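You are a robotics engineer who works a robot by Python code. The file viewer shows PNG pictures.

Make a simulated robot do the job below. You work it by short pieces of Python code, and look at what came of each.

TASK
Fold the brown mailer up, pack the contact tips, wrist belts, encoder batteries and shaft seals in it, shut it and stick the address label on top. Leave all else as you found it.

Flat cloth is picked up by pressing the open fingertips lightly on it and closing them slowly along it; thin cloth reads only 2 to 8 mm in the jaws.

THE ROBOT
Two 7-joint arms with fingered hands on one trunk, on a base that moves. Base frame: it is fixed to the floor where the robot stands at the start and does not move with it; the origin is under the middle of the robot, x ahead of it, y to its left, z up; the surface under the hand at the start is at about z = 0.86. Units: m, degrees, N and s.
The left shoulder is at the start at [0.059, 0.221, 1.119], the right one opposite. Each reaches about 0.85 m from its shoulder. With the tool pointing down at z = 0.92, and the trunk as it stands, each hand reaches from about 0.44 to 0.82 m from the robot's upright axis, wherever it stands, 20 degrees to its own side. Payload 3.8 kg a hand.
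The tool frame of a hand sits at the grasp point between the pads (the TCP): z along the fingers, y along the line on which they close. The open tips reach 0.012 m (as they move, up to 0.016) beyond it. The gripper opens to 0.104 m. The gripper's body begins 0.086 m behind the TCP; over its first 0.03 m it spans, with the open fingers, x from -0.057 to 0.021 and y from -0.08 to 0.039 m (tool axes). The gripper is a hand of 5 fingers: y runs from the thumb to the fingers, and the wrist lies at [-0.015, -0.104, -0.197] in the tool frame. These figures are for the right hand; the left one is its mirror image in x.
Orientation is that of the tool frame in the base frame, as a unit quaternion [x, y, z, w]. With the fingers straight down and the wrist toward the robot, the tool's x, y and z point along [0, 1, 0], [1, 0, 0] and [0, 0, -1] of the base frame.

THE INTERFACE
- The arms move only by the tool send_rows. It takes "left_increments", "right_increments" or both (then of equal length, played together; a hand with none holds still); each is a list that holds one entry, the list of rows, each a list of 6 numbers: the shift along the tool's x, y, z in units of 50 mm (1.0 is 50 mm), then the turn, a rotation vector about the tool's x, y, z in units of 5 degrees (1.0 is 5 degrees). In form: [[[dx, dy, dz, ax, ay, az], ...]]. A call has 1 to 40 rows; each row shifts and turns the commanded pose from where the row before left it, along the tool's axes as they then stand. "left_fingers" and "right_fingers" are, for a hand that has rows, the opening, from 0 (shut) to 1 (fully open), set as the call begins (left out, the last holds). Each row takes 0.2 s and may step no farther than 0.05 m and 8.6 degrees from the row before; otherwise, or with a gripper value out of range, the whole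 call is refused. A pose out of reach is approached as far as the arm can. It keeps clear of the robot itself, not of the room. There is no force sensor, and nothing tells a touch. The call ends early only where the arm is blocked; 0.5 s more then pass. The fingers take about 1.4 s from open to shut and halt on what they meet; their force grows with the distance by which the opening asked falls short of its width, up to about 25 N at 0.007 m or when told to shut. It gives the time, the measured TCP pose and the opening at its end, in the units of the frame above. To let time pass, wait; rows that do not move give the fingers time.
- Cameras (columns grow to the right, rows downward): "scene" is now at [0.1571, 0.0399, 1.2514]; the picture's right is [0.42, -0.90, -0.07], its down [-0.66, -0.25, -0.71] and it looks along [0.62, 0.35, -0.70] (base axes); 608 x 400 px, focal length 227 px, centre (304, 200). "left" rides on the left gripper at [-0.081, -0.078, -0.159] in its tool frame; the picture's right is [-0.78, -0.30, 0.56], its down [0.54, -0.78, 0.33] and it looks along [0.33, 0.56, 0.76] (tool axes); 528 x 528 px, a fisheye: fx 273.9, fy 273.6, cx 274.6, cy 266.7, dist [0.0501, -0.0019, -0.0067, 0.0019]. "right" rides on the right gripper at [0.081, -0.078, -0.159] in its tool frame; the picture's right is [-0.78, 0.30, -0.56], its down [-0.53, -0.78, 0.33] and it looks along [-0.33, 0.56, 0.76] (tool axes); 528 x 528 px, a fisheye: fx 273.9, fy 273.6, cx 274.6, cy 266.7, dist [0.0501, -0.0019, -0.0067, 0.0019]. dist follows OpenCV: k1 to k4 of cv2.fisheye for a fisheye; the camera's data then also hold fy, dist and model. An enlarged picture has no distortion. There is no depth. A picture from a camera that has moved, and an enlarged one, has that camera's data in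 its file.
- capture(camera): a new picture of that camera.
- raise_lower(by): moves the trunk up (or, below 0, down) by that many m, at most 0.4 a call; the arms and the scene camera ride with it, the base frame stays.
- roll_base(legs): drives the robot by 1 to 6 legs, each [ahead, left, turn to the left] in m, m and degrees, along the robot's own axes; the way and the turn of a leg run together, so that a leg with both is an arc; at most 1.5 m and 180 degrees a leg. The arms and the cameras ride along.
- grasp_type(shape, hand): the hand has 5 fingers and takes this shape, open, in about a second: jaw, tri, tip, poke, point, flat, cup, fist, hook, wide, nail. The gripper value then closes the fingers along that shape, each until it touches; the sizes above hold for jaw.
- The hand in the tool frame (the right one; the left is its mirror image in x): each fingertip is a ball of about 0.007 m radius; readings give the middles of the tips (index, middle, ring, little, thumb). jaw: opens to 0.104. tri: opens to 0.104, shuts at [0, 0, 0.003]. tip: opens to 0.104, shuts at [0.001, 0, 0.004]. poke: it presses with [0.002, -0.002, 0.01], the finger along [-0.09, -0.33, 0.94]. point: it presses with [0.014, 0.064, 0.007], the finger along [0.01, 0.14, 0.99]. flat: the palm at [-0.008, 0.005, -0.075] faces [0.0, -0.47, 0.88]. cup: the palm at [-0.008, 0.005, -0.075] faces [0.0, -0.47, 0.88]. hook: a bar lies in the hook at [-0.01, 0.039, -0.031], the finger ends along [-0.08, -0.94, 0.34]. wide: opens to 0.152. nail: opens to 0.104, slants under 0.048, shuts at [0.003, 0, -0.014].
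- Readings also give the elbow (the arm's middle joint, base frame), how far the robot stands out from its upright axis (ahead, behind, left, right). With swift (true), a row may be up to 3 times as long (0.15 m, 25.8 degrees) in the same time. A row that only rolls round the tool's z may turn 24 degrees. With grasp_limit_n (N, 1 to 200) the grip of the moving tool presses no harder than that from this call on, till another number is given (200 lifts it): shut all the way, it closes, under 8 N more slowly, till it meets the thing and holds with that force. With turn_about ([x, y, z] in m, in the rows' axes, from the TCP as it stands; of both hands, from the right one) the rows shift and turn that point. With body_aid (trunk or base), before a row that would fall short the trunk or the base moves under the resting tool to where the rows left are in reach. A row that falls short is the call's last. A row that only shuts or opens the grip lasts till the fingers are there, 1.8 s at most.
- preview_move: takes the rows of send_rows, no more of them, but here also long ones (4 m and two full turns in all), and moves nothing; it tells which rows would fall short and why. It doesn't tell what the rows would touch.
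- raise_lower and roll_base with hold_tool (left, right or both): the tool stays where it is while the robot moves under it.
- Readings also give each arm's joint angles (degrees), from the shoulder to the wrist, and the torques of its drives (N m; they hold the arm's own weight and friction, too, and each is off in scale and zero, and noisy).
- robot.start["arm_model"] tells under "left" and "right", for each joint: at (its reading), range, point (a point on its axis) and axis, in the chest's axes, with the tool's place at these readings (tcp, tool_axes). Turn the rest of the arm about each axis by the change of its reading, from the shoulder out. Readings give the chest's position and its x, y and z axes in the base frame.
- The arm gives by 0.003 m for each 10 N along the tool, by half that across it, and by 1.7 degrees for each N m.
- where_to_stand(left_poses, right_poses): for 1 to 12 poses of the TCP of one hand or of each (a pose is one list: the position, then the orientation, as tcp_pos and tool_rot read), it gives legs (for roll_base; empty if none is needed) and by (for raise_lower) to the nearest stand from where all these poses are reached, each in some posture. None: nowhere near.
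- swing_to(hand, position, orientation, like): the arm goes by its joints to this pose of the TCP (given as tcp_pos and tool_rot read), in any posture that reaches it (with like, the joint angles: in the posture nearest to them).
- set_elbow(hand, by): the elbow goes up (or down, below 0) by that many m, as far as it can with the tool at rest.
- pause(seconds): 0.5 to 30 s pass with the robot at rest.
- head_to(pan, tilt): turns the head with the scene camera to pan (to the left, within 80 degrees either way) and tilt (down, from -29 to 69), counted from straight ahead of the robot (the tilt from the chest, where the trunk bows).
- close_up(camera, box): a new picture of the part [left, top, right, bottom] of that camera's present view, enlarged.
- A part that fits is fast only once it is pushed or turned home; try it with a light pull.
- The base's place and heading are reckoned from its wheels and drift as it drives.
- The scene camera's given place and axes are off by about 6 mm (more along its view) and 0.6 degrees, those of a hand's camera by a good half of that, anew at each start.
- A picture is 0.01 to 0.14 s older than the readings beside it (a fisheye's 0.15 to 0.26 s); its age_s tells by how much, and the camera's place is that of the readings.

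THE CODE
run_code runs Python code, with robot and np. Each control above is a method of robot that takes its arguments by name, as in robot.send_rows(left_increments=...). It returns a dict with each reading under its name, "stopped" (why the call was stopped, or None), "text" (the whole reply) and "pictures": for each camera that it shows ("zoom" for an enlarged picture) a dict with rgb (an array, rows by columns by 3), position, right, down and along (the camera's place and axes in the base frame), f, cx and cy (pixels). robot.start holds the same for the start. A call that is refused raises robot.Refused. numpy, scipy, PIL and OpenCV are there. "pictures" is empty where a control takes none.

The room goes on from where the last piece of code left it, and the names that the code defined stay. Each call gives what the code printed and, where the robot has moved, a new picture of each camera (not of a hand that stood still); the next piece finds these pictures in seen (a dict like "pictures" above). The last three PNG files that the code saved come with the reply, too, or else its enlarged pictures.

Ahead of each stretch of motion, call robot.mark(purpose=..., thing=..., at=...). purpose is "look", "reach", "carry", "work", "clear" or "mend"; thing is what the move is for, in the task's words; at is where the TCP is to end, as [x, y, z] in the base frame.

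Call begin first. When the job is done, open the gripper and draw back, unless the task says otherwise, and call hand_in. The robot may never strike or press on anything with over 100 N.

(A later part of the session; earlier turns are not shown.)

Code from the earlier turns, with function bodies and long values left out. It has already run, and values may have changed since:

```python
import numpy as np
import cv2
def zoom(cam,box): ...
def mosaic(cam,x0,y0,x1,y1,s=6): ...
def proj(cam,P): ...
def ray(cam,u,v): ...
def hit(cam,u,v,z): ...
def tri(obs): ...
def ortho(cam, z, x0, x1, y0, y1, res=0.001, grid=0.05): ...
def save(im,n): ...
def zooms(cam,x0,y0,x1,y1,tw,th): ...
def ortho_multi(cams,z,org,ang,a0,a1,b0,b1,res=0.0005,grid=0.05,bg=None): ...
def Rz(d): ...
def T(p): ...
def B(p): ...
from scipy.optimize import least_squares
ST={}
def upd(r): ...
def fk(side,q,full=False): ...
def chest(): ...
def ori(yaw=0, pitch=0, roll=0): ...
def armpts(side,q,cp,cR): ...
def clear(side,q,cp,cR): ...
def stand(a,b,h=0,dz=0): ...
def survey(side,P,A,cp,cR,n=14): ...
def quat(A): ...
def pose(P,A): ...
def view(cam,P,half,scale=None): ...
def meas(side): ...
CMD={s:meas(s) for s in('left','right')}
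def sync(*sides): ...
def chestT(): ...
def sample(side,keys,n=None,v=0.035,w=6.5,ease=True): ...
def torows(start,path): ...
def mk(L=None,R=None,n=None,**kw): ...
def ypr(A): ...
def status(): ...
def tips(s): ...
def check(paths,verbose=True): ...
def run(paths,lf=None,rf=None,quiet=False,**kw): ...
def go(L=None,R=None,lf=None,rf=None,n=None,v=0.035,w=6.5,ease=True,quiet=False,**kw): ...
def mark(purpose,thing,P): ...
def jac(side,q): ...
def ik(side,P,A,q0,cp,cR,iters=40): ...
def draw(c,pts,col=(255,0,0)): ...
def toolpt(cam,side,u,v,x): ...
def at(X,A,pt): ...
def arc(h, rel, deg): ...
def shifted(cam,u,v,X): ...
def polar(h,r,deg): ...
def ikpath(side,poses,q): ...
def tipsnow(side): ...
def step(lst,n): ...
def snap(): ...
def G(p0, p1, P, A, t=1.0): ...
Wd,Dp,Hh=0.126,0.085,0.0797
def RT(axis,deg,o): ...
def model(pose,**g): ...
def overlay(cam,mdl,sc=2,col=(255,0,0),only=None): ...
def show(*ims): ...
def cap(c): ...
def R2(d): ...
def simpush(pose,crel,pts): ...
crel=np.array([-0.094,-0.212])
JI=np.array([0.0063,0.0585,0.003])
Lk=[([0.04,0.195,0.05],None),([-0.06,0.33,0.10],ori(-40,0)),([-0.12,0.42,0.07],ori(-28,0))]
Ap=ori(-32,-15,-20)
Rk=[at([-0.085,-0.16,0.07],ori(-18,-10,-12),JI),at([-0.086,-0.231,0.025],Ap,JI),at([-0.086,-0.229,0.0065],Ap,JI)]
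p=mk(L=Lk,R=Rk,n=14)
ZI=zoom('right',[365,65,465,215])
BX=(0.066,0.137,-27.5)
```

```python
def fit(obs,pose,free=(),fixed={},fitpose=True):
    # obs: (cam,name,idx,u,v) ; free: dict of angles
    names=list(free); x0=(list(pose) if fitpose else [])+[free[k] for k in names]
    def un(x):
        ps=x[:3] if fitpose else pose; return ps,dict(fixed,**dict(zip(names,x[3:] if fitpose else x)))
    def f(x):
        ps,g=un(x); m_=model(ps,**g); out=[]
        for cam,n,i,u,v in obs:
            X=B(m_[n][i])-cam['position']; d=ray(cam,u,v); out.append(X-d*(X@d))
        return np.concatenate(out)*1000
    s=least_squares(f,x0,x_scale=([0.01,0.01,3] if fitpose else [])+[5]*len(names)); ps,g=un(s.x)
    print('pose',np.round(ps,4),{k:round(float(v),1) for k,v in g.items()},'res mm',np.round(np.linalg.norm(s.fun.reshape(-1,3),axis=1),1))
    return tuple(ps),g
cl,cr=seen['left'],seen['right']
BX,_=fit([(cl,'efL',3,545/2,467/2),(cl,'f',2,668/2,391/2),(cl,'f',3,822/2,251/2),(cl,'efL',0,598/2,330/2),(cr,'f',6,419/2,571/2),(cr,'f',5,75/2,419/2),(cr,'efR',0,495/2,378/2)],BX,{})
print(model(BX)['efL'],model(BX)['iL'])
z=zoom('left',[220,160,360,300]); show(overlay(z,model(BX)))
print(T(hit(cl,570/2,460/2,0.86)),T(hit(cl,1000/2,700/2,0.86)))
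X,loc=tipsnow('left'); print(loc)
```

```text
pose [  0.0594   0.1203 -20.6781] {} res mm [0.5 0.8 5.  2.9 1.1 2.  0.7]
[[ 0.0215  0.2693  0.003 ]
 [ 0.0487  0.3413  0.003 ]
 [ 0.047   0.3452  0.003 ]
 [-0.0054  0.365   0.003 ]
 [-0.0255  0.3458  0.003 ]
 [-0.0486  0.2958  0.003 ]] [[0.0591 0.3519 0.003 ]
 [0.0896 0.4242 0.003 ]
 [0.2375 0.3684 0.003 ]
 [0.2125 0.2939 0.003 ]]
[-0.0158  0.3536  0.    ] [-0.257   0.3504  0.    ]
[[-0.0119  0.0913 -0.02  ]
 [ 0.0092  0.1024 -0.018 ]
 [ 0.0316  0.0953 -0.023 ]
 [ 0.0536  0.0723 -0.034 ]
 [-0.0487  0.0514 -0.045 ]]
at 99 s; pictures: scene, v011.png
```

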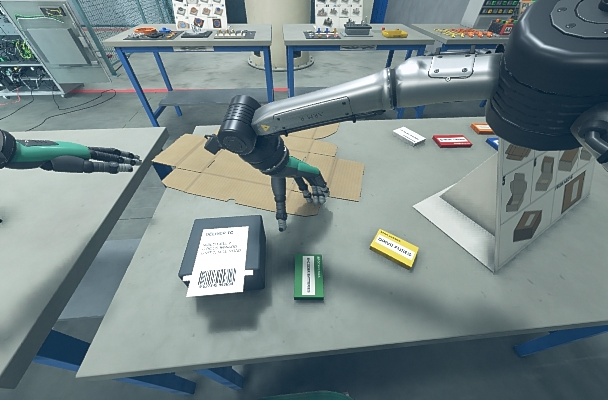

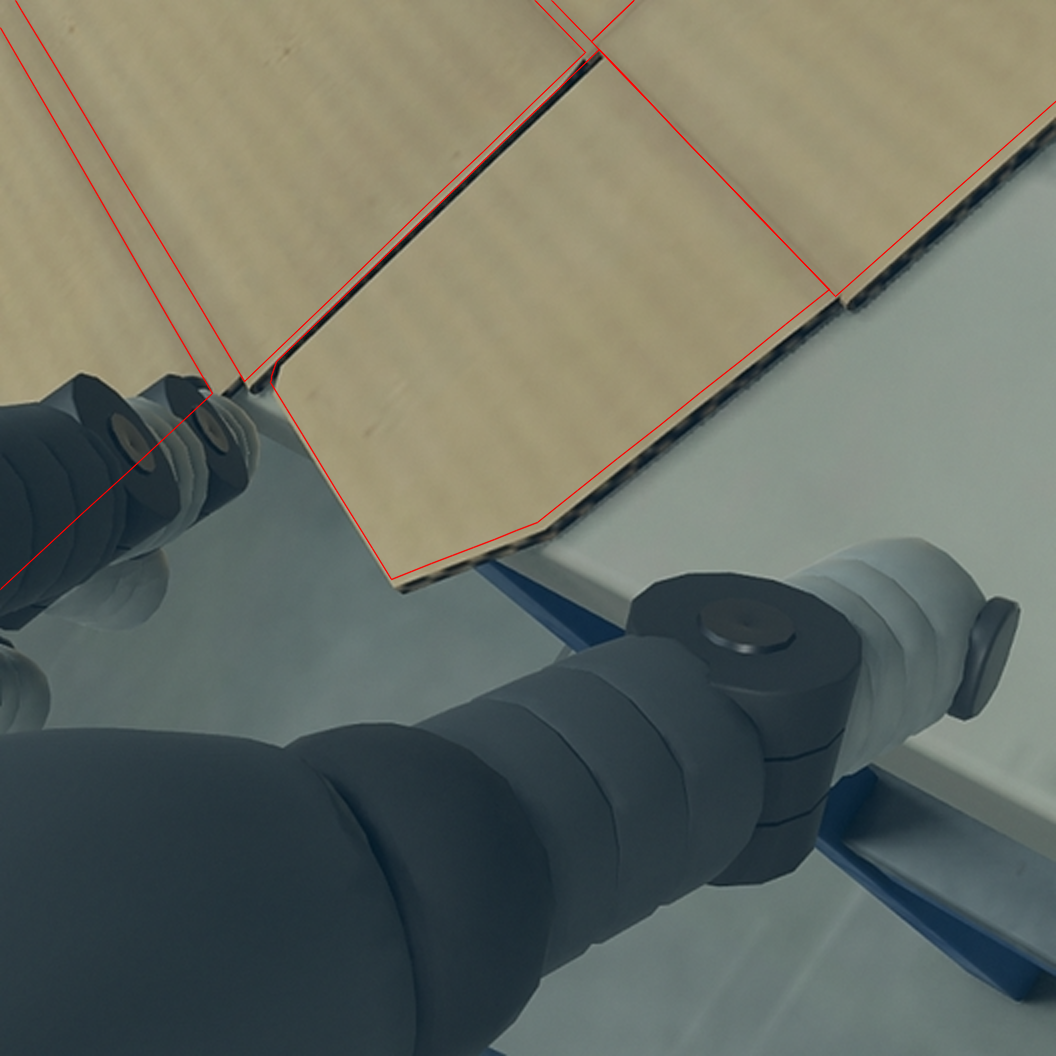

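```python
mark('mend','brown mailer',at([-0.116,-0.010,0.0055],Ap,JI)[0])
r=go(R=[at([-0.118,-0.015,0.018],Ap,JI),at([-0.121,-0.046,0.016],Ap,JI),at([-0.121,-0.048,0.0055],Ap,JI)],n=4,quiet=True)
r=go(R=[at([-0.117,-0.010,0.0055],Ap,JI)],n=4); print(tips('right')[:1])
BX=(0.066,0.137,-24)
z=zoom('left',[180,120,360,300]); cl=cap('left'); cr=cap('right'); show(overlay(z,model(BX)),overlay(cl,model(BX)),overlay(cr,model(BX)))
```

```text
left flat p [-0.1199  0.4192  0.0708] ypr [-27.9  -0.2   0.1] err mm [ 0.1 -0.8  0.8] deg 0.3 gap 0.0959 q [35.3, 73.0, -13.2, 104.8, 83.4, -69.7, -8.7] elb [-0.511  0.559  0.182]
right jaw p [-0.1641  0.0193  0.0243] ypr [-32.6 -14.2 -20.2] err mm [ 0.  -0.4 -0.3] deg 0.8 gap 0.1011 q [119.2, 9.5, -115.5, 88.5, -87.2, 93.9, -78.6] elb [-0.306 -0.184  0.338]
[[-0.1153 -0.0118  0.006 ]]
at 102 s; pictures: scene, right, left, v012.png, v013.png, v014.png
```

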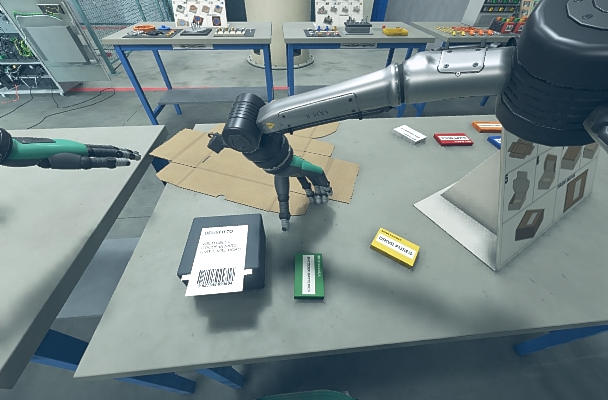

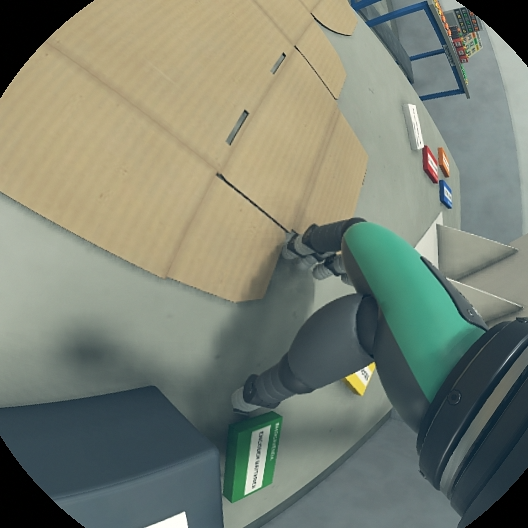

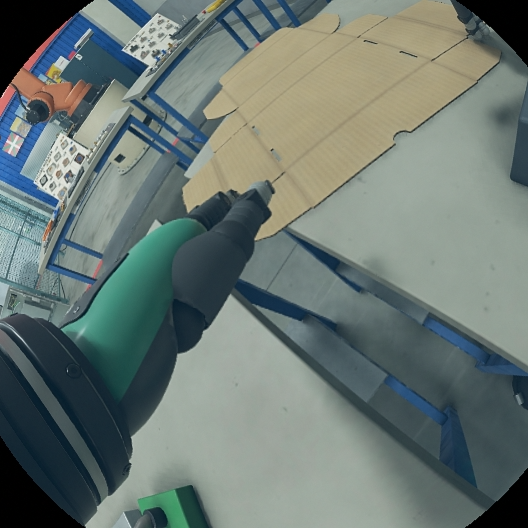

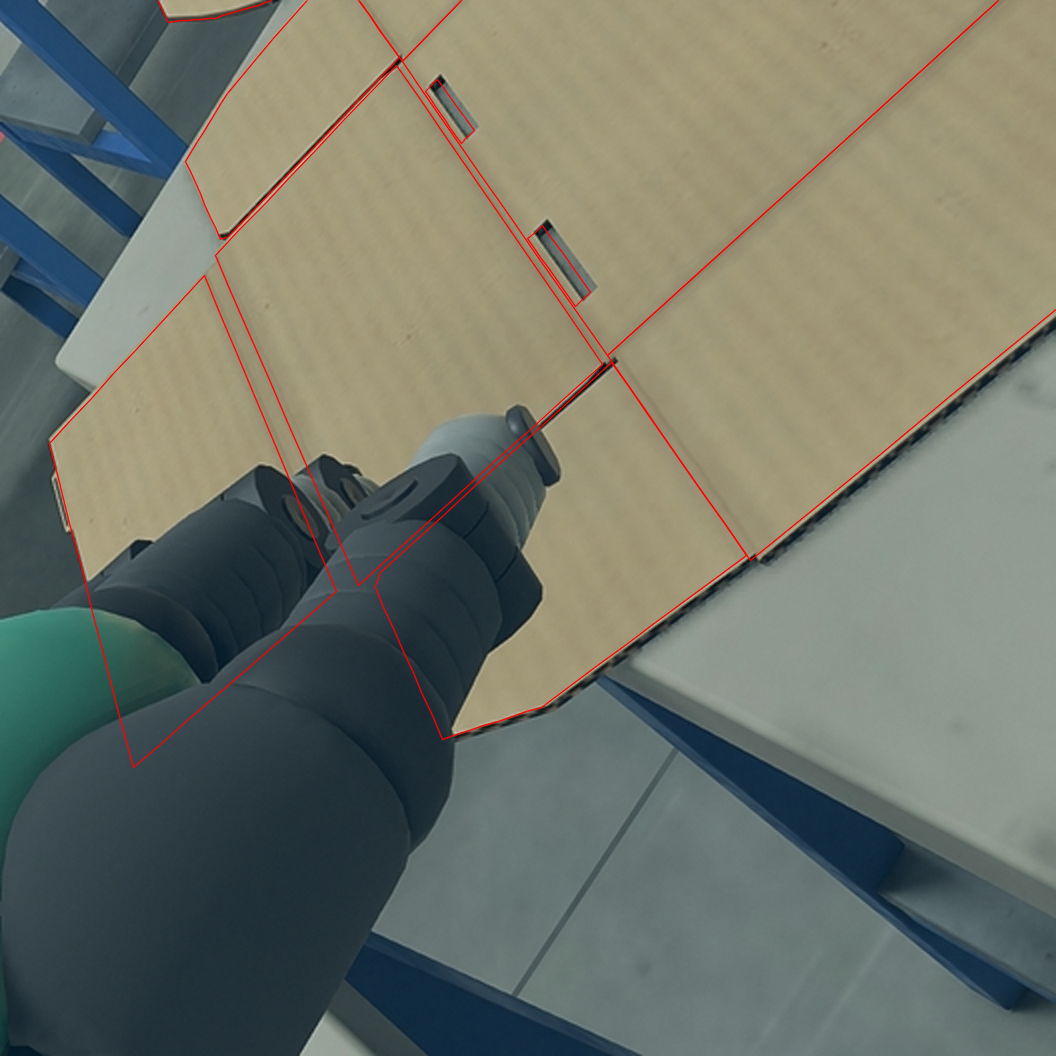

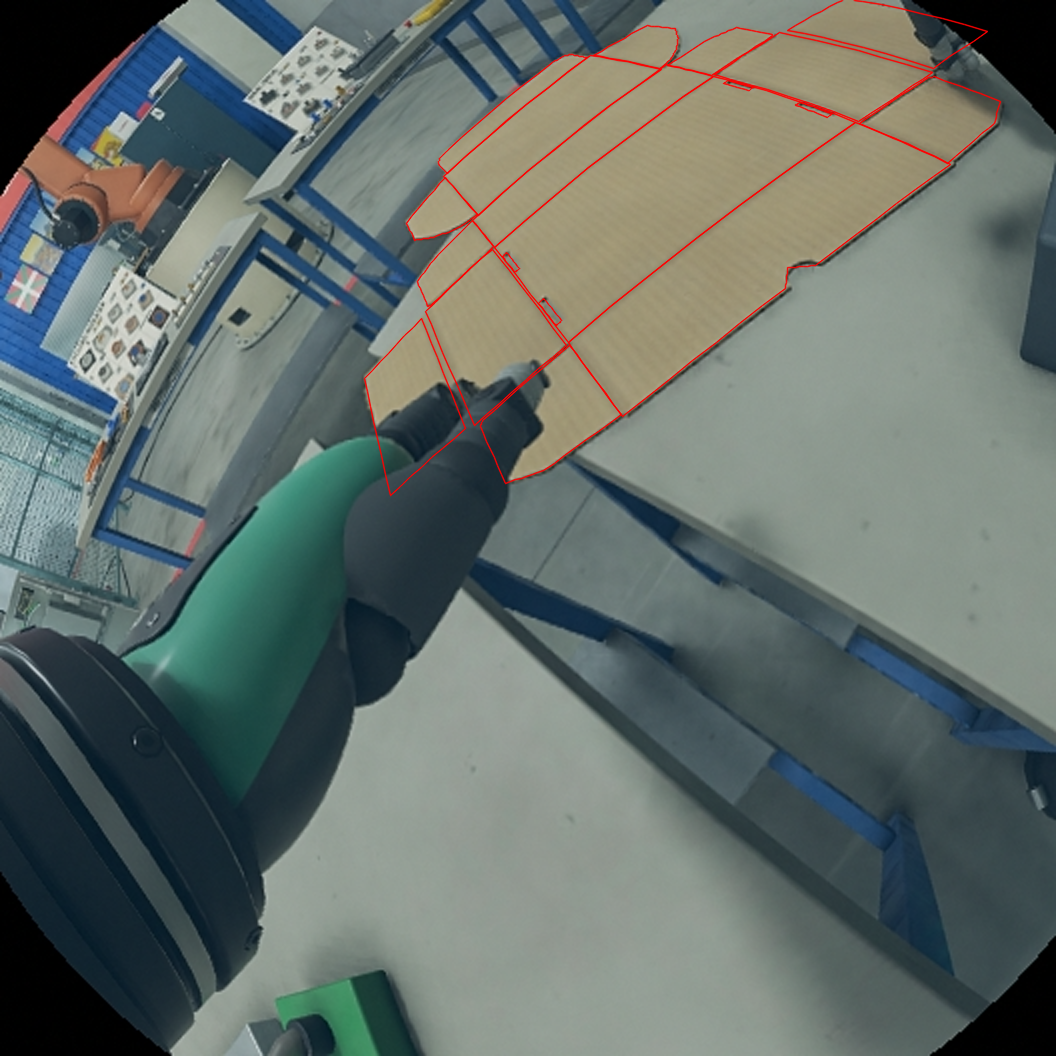

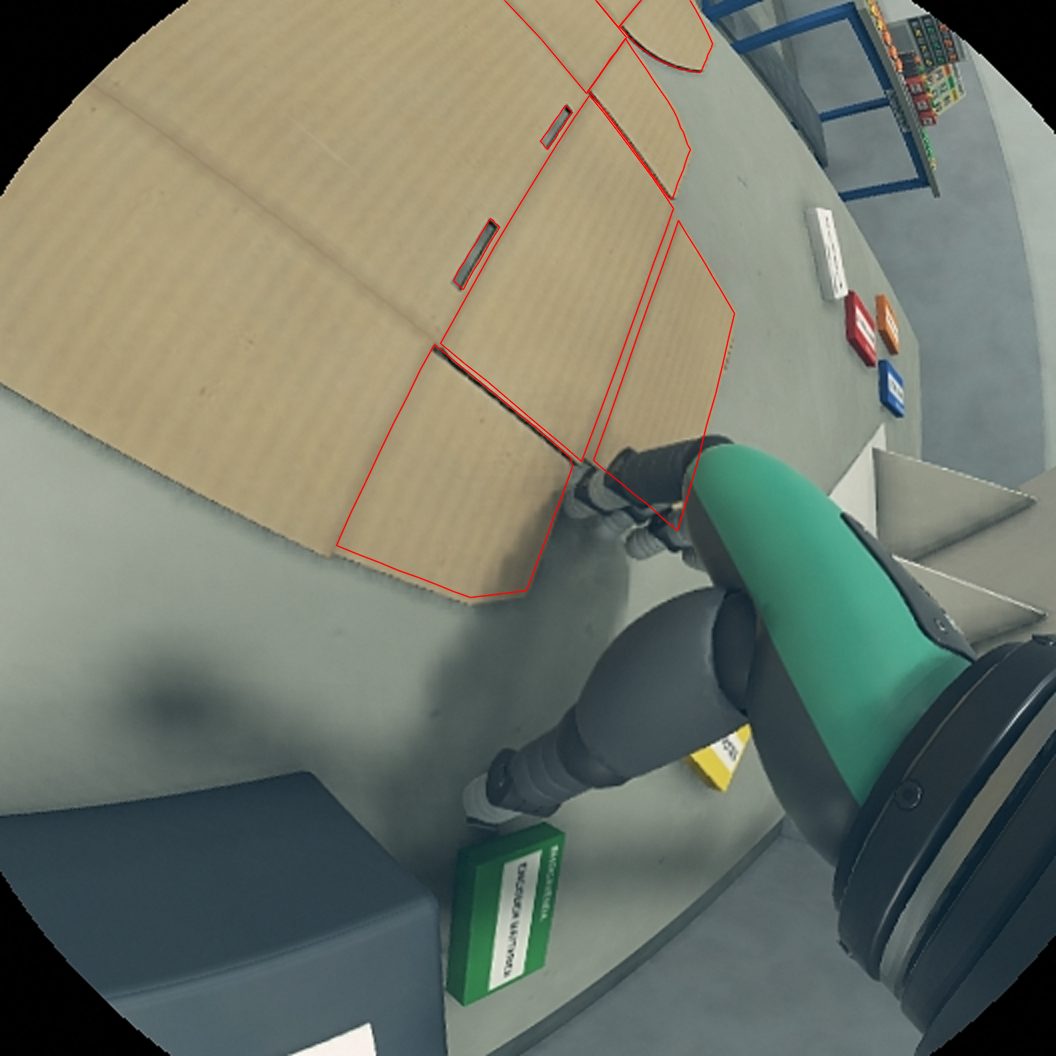

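```python
BX=(0.0645,0.1365,-24)
def W(p,bx=None):
    bx=bx or BX; return Rz(bx[2])@np.array(p,float)+[bx[0],bx[1],0]
def Wi(p,bx=None):
    bx=bx or BX; return Rz(-bx[2])@(np.array(p,float)-[bx[0],bx[1],0])
def bo(yaw=0,pitch=0,roll=0): return ori(BX[2]+yaw,pitch,roll)
LI=np.array([-0.0112,0.096,-0.024]); LM=np.array([0.0112,0.108,-0.020])
Ae=ori(-10,5,-10)
Rk=[(CMD['right'][0]+[0.01,0,0.035],ori(-25,-12,-15)),(W([0.0,-0.04,0.05]),bo(40,0,0)),(W([0.015,-0.03,0.025]),bo(45)),(W([0.015,-0.03,0.008]),bo(45))]
Lk=[at([-0.062,0.372,0.04],ori(-15,3,-6),LI),at([-0.060,0.368,-0.005],Ae,LI),at([-0.05,0.366,-0.013],Ae,LI)]
p=mk(L=Lk,R=Rk,n=14); check(p)
mark('reach','front wall of the brown mailer',Lk[-1][0])
r=run(p,rf=0.6); print(tips('left')); print(tips('right'))
show(overlay(zoom('left',[160,110,380,330]),model(BX)),overlay(zoom('scene',[110,110,260,210]),model(BX)))
```

```text
left rows 14 board,zmin,err,aerr [ 0.599 -0.017  0.     0.015] q end [  1.  71.  -1. 114.  67. -45.  18.]
right rows 14 board,zmin,err,aerr [0.096 0.043 0.    0.011] q end [ 101.    0. -105.   42.  -94.   47. -154.]
arm-arm 0.178
['every row is in reach', 'left fingertips at the last pose, as now bent (base frame): [[0.472, 0.523, 0.848], [0.478, 0.545, 0.841], [0.462, 0.564, 0.836], [0.436, 0.583, 0.843], [0.437, 0.488, 0.872]]', 'right fingertips at the last pose, as now bent (base frame): [[0.722, 0.372, 0.866], [0.733, 0.359, 0.864], [0.745, 0.347, 0.868], [0.753, 0.334, 0.887], [0.64, 0.285, 0.866]]']
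left flat p [-0.144   0.3885 -0.0441] ypr [-10.2   5.   -9.9] err mm [-2.8  0.9  2.6] deg 0.2 gap 0.0959 q [0.2, 70.2, -0.3, 113.5, 66.2, -45.7, 17.2] elb [-0.565  0.558  0.157]
right jaw p [0.0654 0.1029 0.0142] ypr [20.8  0.3 -0. ] err mm [-0.6 -0.1  6.2] deg 0.3 gap 0.0611 q [100.4, -0.1, -103.7, 41.1, -94.8, 46.9, -153.9] elb [-0.295 -0.133  0.256]
[[-0.0528  0.3661 -0.0107]
 [-0.0394  0.3852 -0.0166]
 [-0.0455  0.4077 -0.0218]
 [-0.0641  0.4364 -0.0148]
 [-0.0986  0.3481  0.0133]]
[[0.0987 0.1228 0.0104]
 [0.1051 0.1058 0.0111]
 [0.1117 0.0911 0.0145]
 [0.119  0.0775 0.0262]
 [0.029  0.0896 0.0106]]
at 105 s; pictures: scene, right, left, v015.png, v016.png
```

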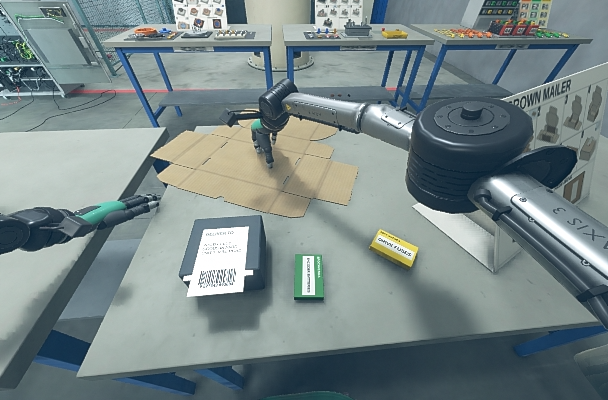

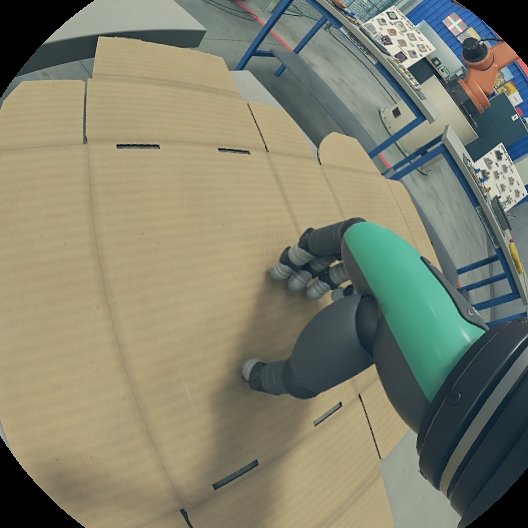

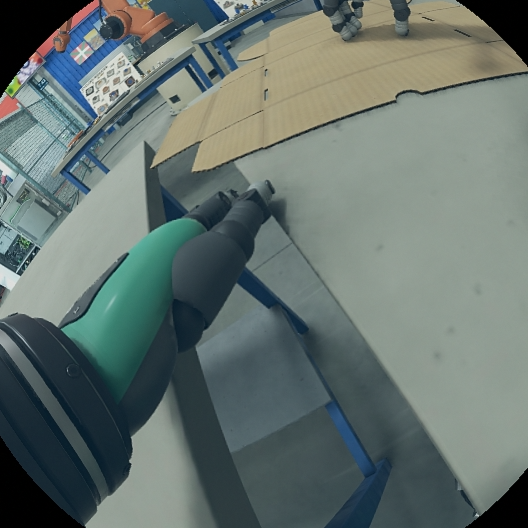

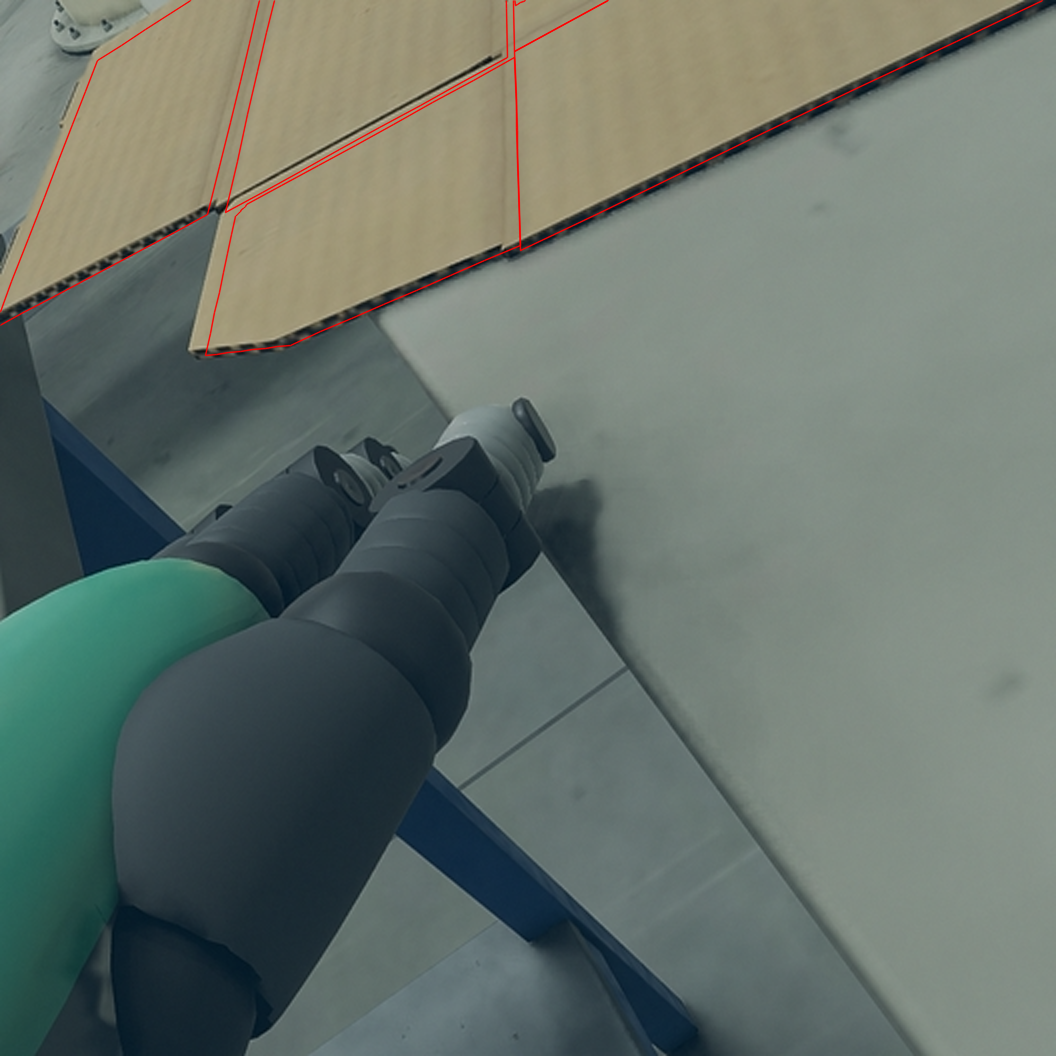

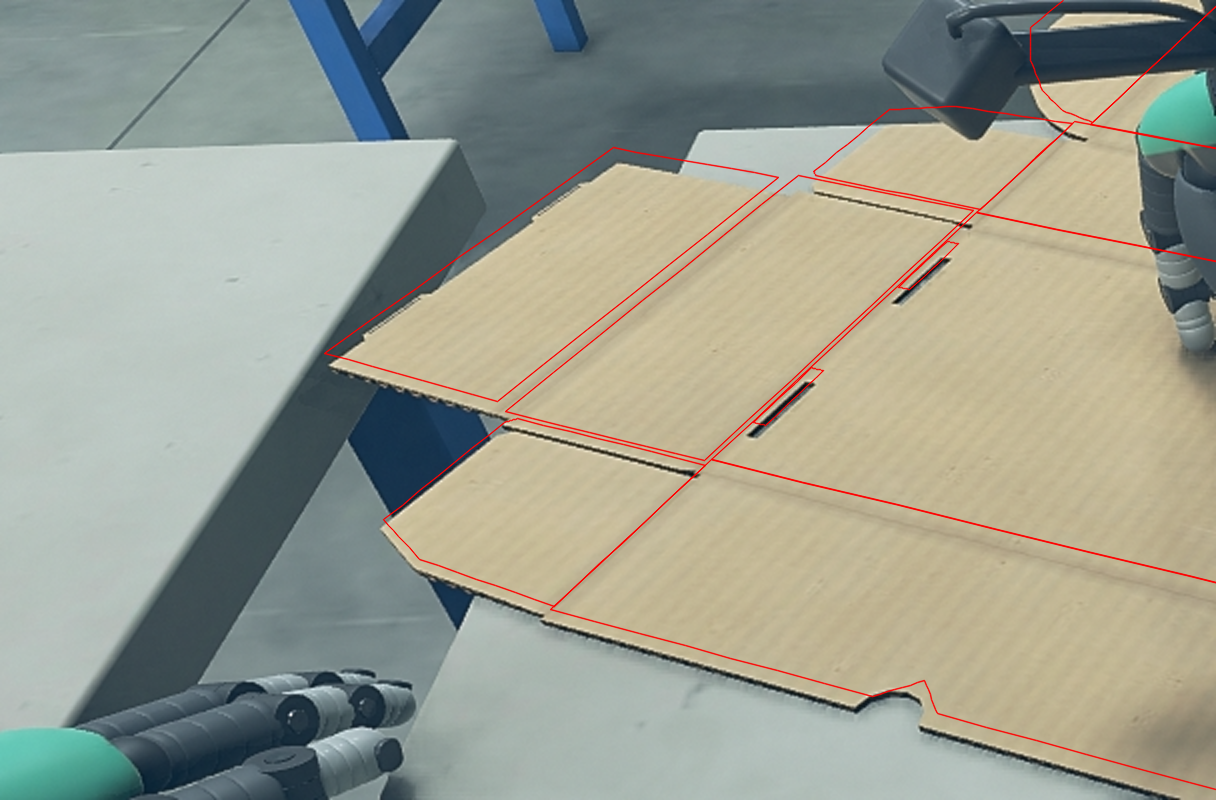

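```python
print(Wi([-0.012,0.365,0]))
Lk=[at([-0.012,0.366,-0.013],Ae,LI),at([-0.011,0.365,0.0],Ae,LI),at([-0.011,0.360,0.013],ori(-12,5,-8),LI),at(W([-0.143,0.135,0.014]),bo(6,5,-3),LI),at(W([-0.140,0.085,0.015]),bo(0,5,0),LI)]
p=mk(L=Lk,n=13); check(p)
mark('work','front wall of the brown mailer',Lk[-1][0])
r=run(p); print(np.array([Wi(x) for x in tips('left')]))
show(overlay(zoom('left',[130,60,430,360]),model(BX,f=20)),overlay(zoom('scene',[130,120,300,232]),model(BX,f=20)))
```

```text
[-0.1628  0.1776  0.    ]
left rows 13 board,zmin,err,aerr [ 0.527 -0.017  0.     0.002] q end [ 29.  60. -21. 113.  58. -59.   9.]
arm-arm 0.155
['every row is in reach', 'left fingertips at the last pose, as now bent (base frame): [[0.529, 0.443, 0.876], [0.54, 0.465, 0.873], [0.529, 0.487, 0.872], [0.507, 0.51, 0.883], [0.487, 0.415, 0.895]]']
left flat p [-0.1126  0.3207 -0.0168] ypr [-23.4   4.9   0.2] err mm [-2.9  1.3  0.5] deg 0.7 gap 0.0959 q [27.3, 60.5, -20.0, 114.0, 57.3, -59.3, 9.7] elb [-0.507  0.531  0.122]
right jaw p [0.0666 0.1021 0.0155] ypr [20.9  0.4 -0.3] err mm [ 0.6 -0.9  7.5] deg 0.5 gap 0.0629 q [100.5, 0.1, -103.9, 41.5, -95.2, 46.7, -153.6] elb [-0.294 -0.136  0.255]
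[[-0.1424  0.0833  0.0173]
 [-0.1332  0.1076  0.0127]
 [-0.1435  0.1292  0.0113]
 [-0.1663  0.152   0.0233]
 [-0.1844  0.0556  0.034 ]]
at 108 s; pictures: scene, left, v017.png, v018.png
```

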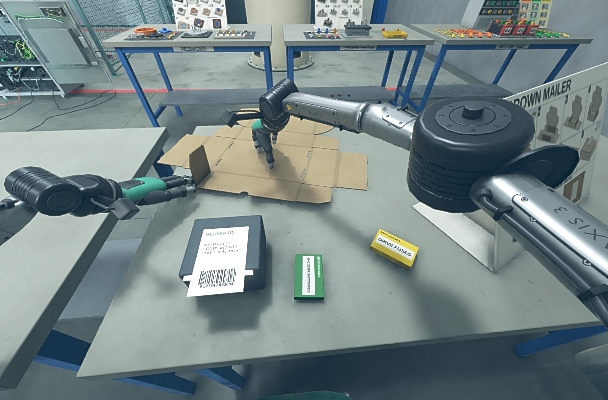

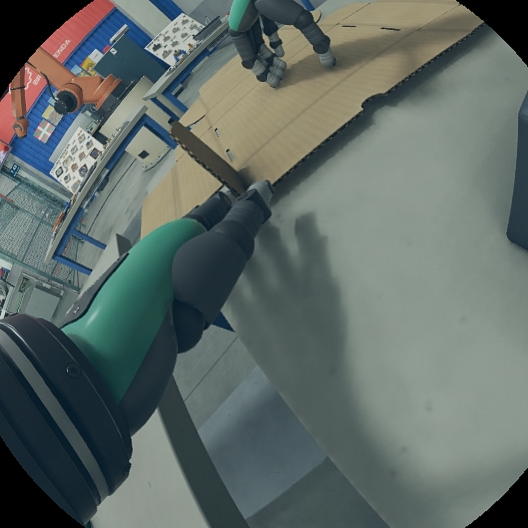

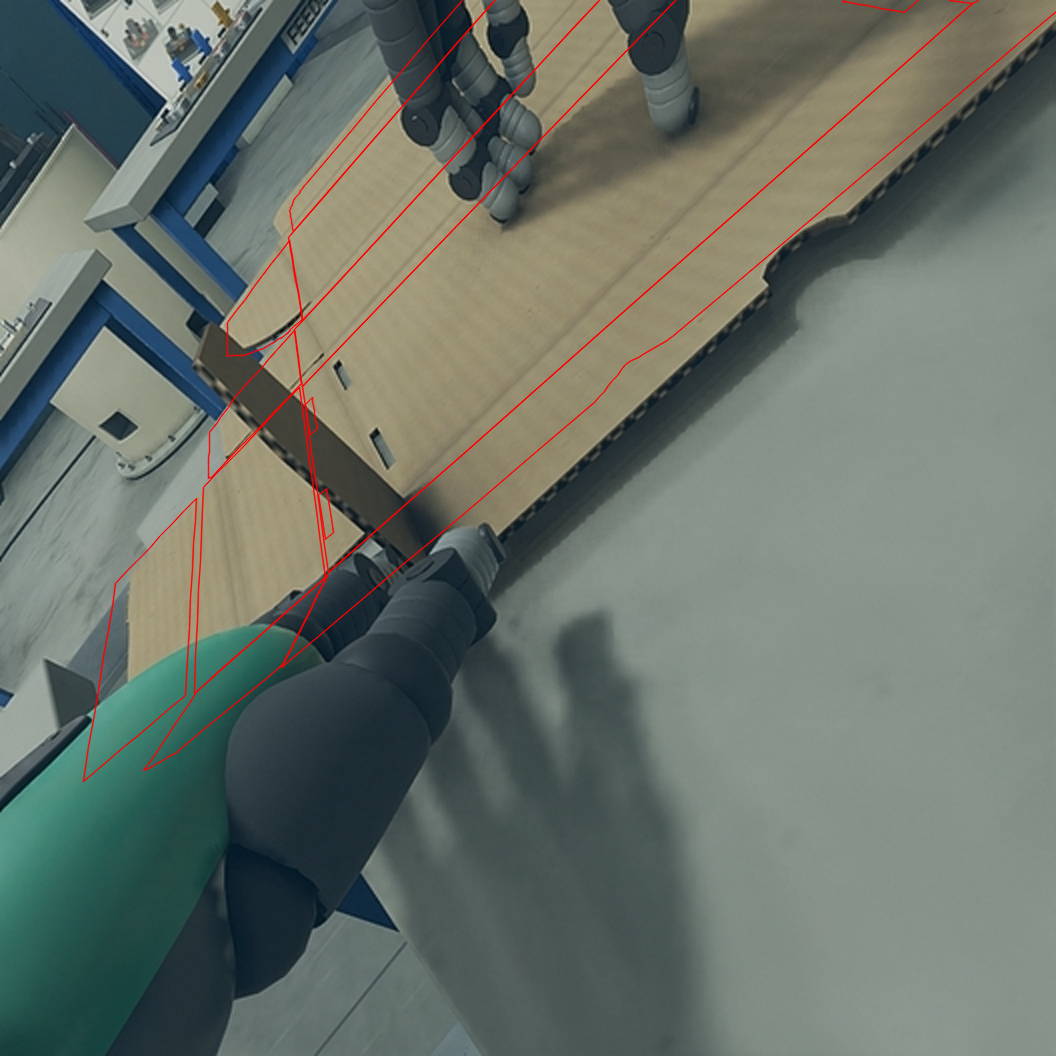

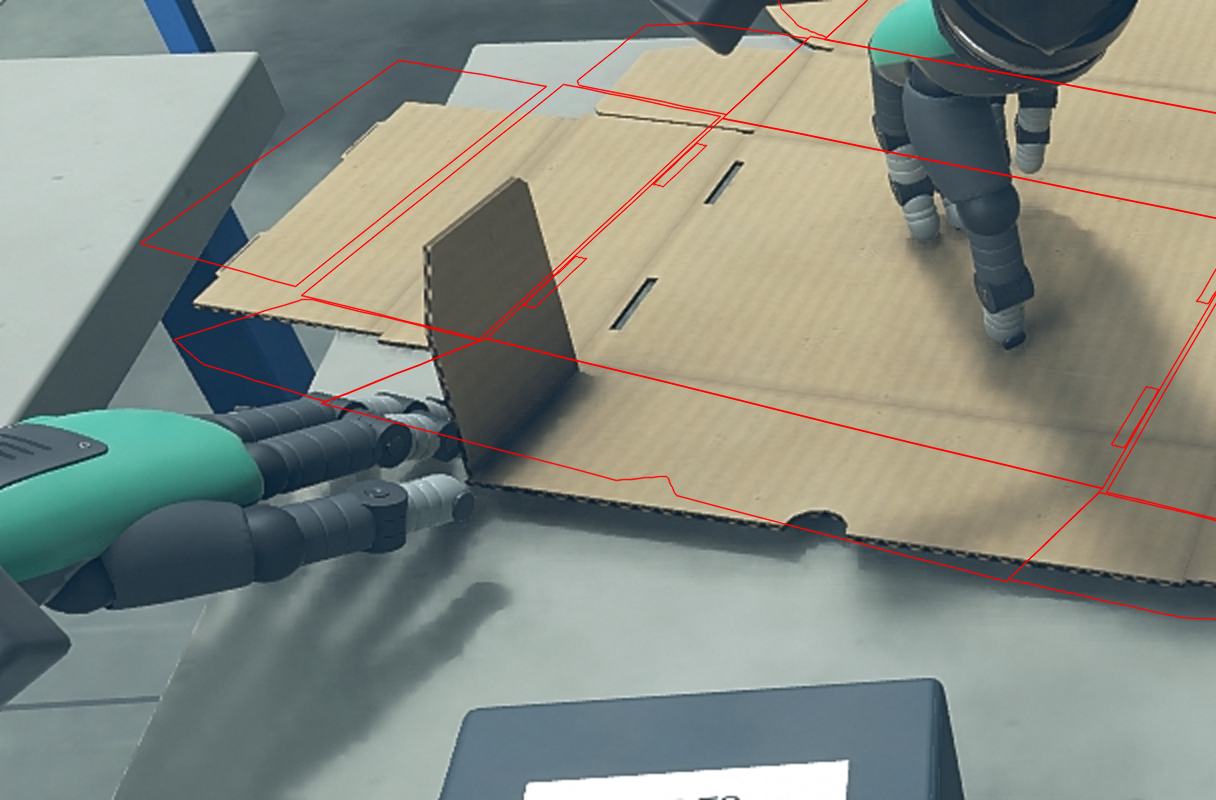

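```python
zs=zoom('scene',[130,120,300,232]); zl=zoom('left',[130,60,430,360])
_=fit([(zl,'efL',0,403/2,495/2),(zl,'f',3,762/2,283/2),(zl,'f',5,846/2,213/2),(zl,'efL',3,195/2,362/2),(zl,'efL',2,208/2,323/2),(zl,'slotL0',1,378/2,428/2),(zl,'slotL1',1,338/2,362/2)],BX,{'f':7,'efL':80})
mark('mend','front wall of the brown mailer',[-0.14,0.36,0.04])
r=go(L=[(CMD['left'][0]+[-0.004,0.025,0.004],None),(CMD['left'][0]+[-0.02,0.05,0.06],ori(-35,5,0))],n=5,quiet=True)
r=upd(robot.grasp_type(shape='tip',hand='left'))
BX=_[0]
zl=zoom('left',[150,30,450,330]); zs=zoom('scene',[130,120,300,232]); cr=cap('right')
show(overlay(zl,model(BX,efL=50)),overlay(zs,model(BX,efL=50)),overlay(cr,model(BX,efL=50)))
```

```text
pose [  0.0744   0.1008 -16.5415] {'f': 7.5, 'efL': 87.1} res mm [0.9 0.7 1.7 1.1 0.9 0.2 0.9]
at 111 s; pictures: scene, left, v019.png, v020.png, v021.png
```

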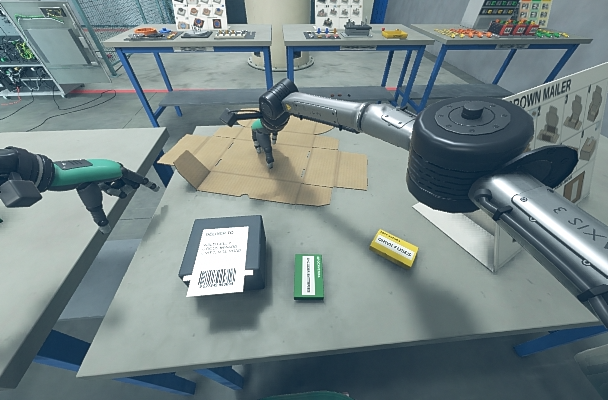

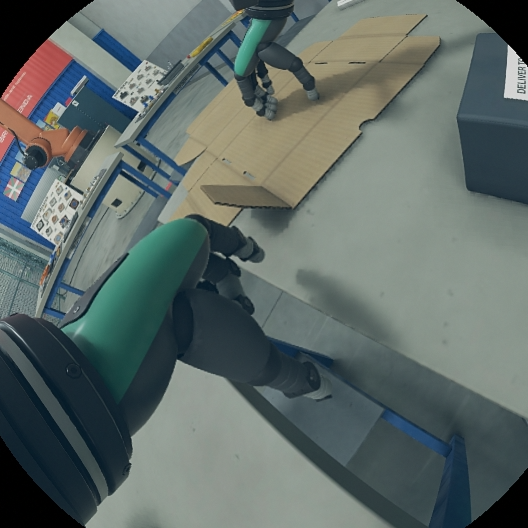

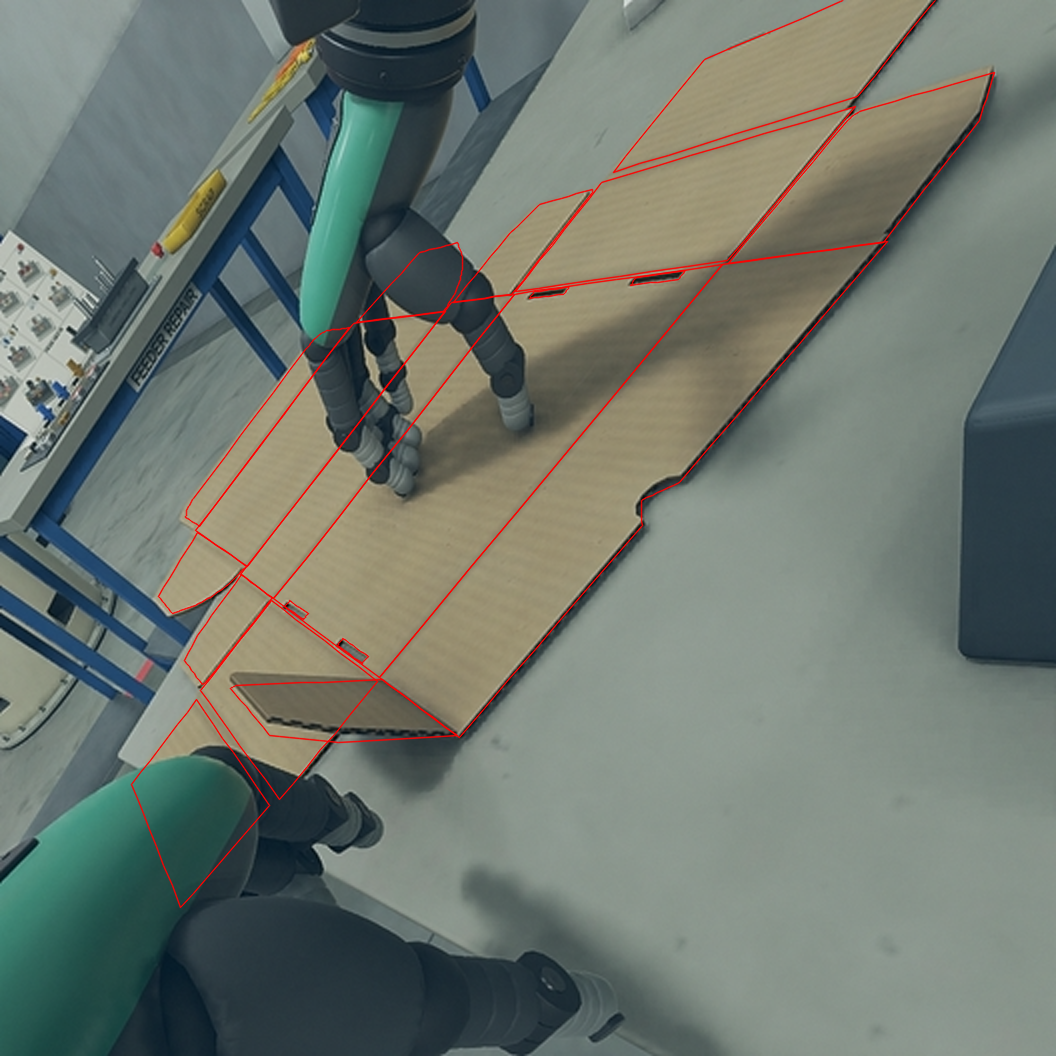

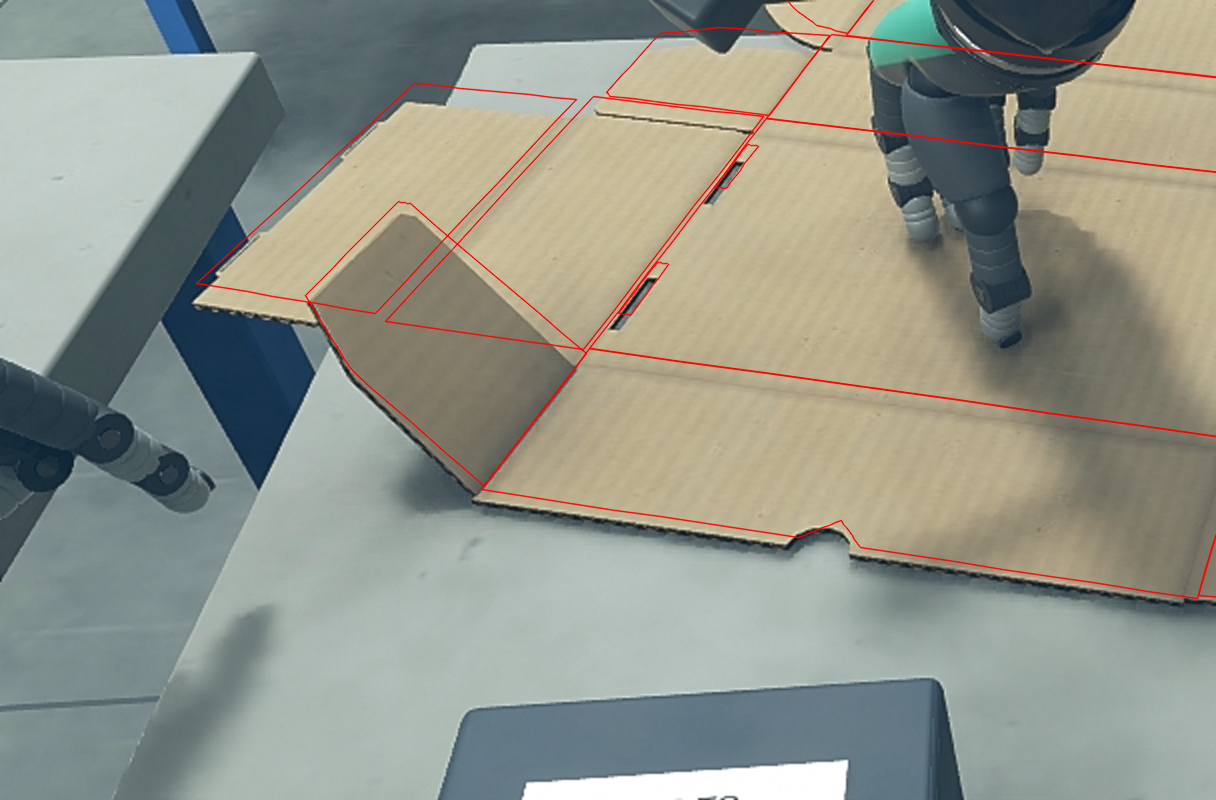

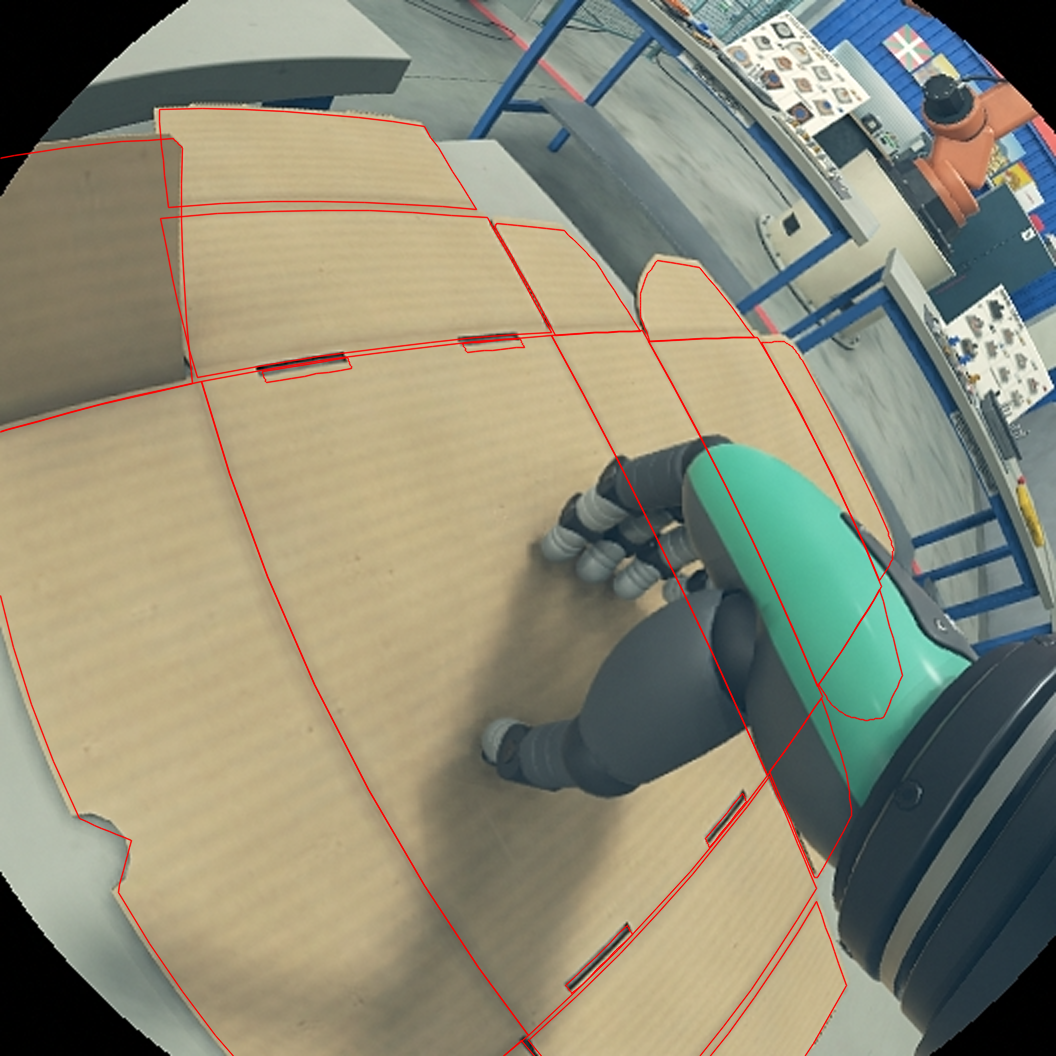

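```python
def earframe(th,ga,s,d,side=1,wall=-1):
    # returns point (mid-thickness), inner normal, e_s, e_d in blank frame. wall=-1 front, +1 back
    t,g=np.radians(th),np.radians(ga)
    es=np.array([wall*np.cos(t),0,np.sin(t)]); nw=np.array([-wall*np.sin(t),0,np.cos(t)]); ey=np.array([0,side,0.])
    ed=np.cos(g)*ey+np.sin(g)*nw; n=np.cos(g)*nw-np.sin(g)*ey
    return np.array([wall*Dp,side*Wd,0.003])+s*es+d*ed-0.0015*n,n,es,ed
def frame(y,z):
    y=np.array(y,float); y/=np.linalg.norm(y); z=np.array(z,float); z=z-y*(z@y); z/=np.linalg.norm(z); return np.c_[np.cross(y,z),y,z]
PP=np.array([0,0,0.004])
def earpose(th,ga,s=0.048,d=0.06,zdir=(0.5,0,-0.866),back=0,gy=None):
    X,n,es,ed=earframe(th,ga,s,d)
    if gy is not None: n=earframe(th,gy,s,d)[1]
    A=Rz(BX[2])@frame(n,zdir); return at(W(X),A,PP+[0,0,back])
PR,AR=CMD['right']
Lk=[(CMD['left'][0]+[0.03,-0.01,0.06],ori(-60,12,10)),earpose(0,58,back=0.05,gy=63),earpose(0,58,gy=63)]
Rk=[(PR+[0,0,0.013],None),(PR+[0,0,0.0135],None),(PR+[0,0,-0.001],None)]
p=mk(L=Lk); n=len(p['left'])
p['right']=[(PR+[0,0,z_],AR) for z_ in np.interp(np.arange(n),[0,1,n-3,n-1],[0.007,0.012,0.012,-0.001])]
check(p); print(ypr(Lk[-1][1]))
sv=dict(CMD); svq=ST['left_joint angles']
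cp,cR=chestT(); q=np.array(svq)
for P,A in p['left']+[earpose(t,g) for t,g in((0,65),(20,65),(45,65),(70,65),(92,65),(75,45),(60,20),(58,0))]:
    q,e,ea=ik('left',P,A,q,cp,cR)
    o,rr,_=armpts('left',q,cp,cR)
    print(np.round(q),round(e,4),ypr(A),round((o[:,2]-rr).min(),3))
```

```text
left rows 15 board,zmin,err,aerr [0.594 0.051 0.    0.007] q end [  60.   34.  -19.   55.  107.  -89. -108.]
right rows 15 board,zmin,err,aerr [0.11  0.042 0.    0.003] q end [  99.   -1. -104.   40.  -95.   46. -155.]
arm-arm 0.119
['every row is in reach', 'left fingertips at the last pose, as now bent (base frame): [[0.545, 0.42, 0.942], [0.518, 0.493, 0.955], [0.526, 0.504, 0.967], [0.531, 0.511, 0.978], [0.533, 0.523, 0.889]]', 'right fingertips at the last pose, as now bent (base frame): [[0.706, 0.356, 0.863], [0.718, 0.344, 0.863], [0.729, 0.333, 0.867], [0.742, 0.323, 0.879], [0.654, 0.299, 0.864]]']
[-90.1  31.3  29. ]
[ 27.  71.  -9. 110.  86. -62. -18.] 0.0 [-38.7   6.3   1.3] 0.089
[ 29.  70.  -9. 108.  88. -63. -23.] 0.0 [-42.7   7.6   2.7] 0.098
[ 32.  68. -10. 107.  91. -66. -29.] 0.0 [-46.9   8.8   4.3] 0.095
[ 36.  66. -11. 105.  93. -68. -35.] 0.0 [-51.6  10.1   6.3] 0.091
[ 39.  64. -11. 102.  95. -70. -42.] 0.0 [-56.8  11.3   8.5] 0.086
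[ 40.  61. -12.  99.  97. -72. -50.] 0.0 [-61.9  13.4  10.9] 0.078
[ 41.  58. -11.  95. 101. -73. -59.] 0.0 [-66.7  16.7  13.2] 0.069
[ 43.  55. -11.  90. 103. -75. -68.] 0.0 [-71.4  20.   15.8] 0.061
[ 46.  52. -12.  85. 106. -78. -76.] 0.0 [-75.9  23.   18.6] 0.055
[ 49.  48. -13.  79. 108. -82. -84.] 0.0 [-80.2  25.6  21.4] 0.052
[ 52.  45. -14.  73. 109. -85. -92.] 0.0 [-84.   27.9  24.2] 0.051
[ 56.  42. -15.  67. 110. -88. -98.] 0.0 [-87.5  29.9  26.9] 0.054
[  59.   39.  -16.   61.  110.  -91. -104.] 0.0 [-90.1  31.3  29. ] 0.058
[  60.   37.  -18.   58.  109.  -90. -106.] 0.0 [-90.1  31.3  29. ] 0.056
[  60.   34.  -19.   55.  107.  -89. -108.] 0.0 [-90.1  31.3  29. ] 0.053
[  60.   35.  -20.   58.  106.  -88. -107.] 0.0 [-91.5  28.9  29.1] 0.052
[ 59.  35. -20.  63. 102. -80. -98.] 0.0001 [-84.1  26.8  28.1] 0.052
[ 64.  34. -26.  65.  93. -73. -88.] 0.0 [-79.1  19.6  27.1] 0.065
[ 71.  31. -33.  60.  83. -70. -81.] 0.0 [-78.6   9.3  27. ] 0.085
[ 76.  26. -40.  52.  75. -69. -81.] 0.0 [-82.   -1.   27.7] 0.086
[ 66.  35. -34.  70.  73. -62. -55.] 0.0 [-58.4  11.3  21.1] 0.073
[ 46.  45. -24.  89.  68. -43. -27.] 0.0 [-34.   28.5   9.8] 0.03
[ 34.  43. -17. 100.  43. -40.   7.] 0.0 [-16.5  32.    0. ] -0.0
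at 113 s; pictures: scene
```

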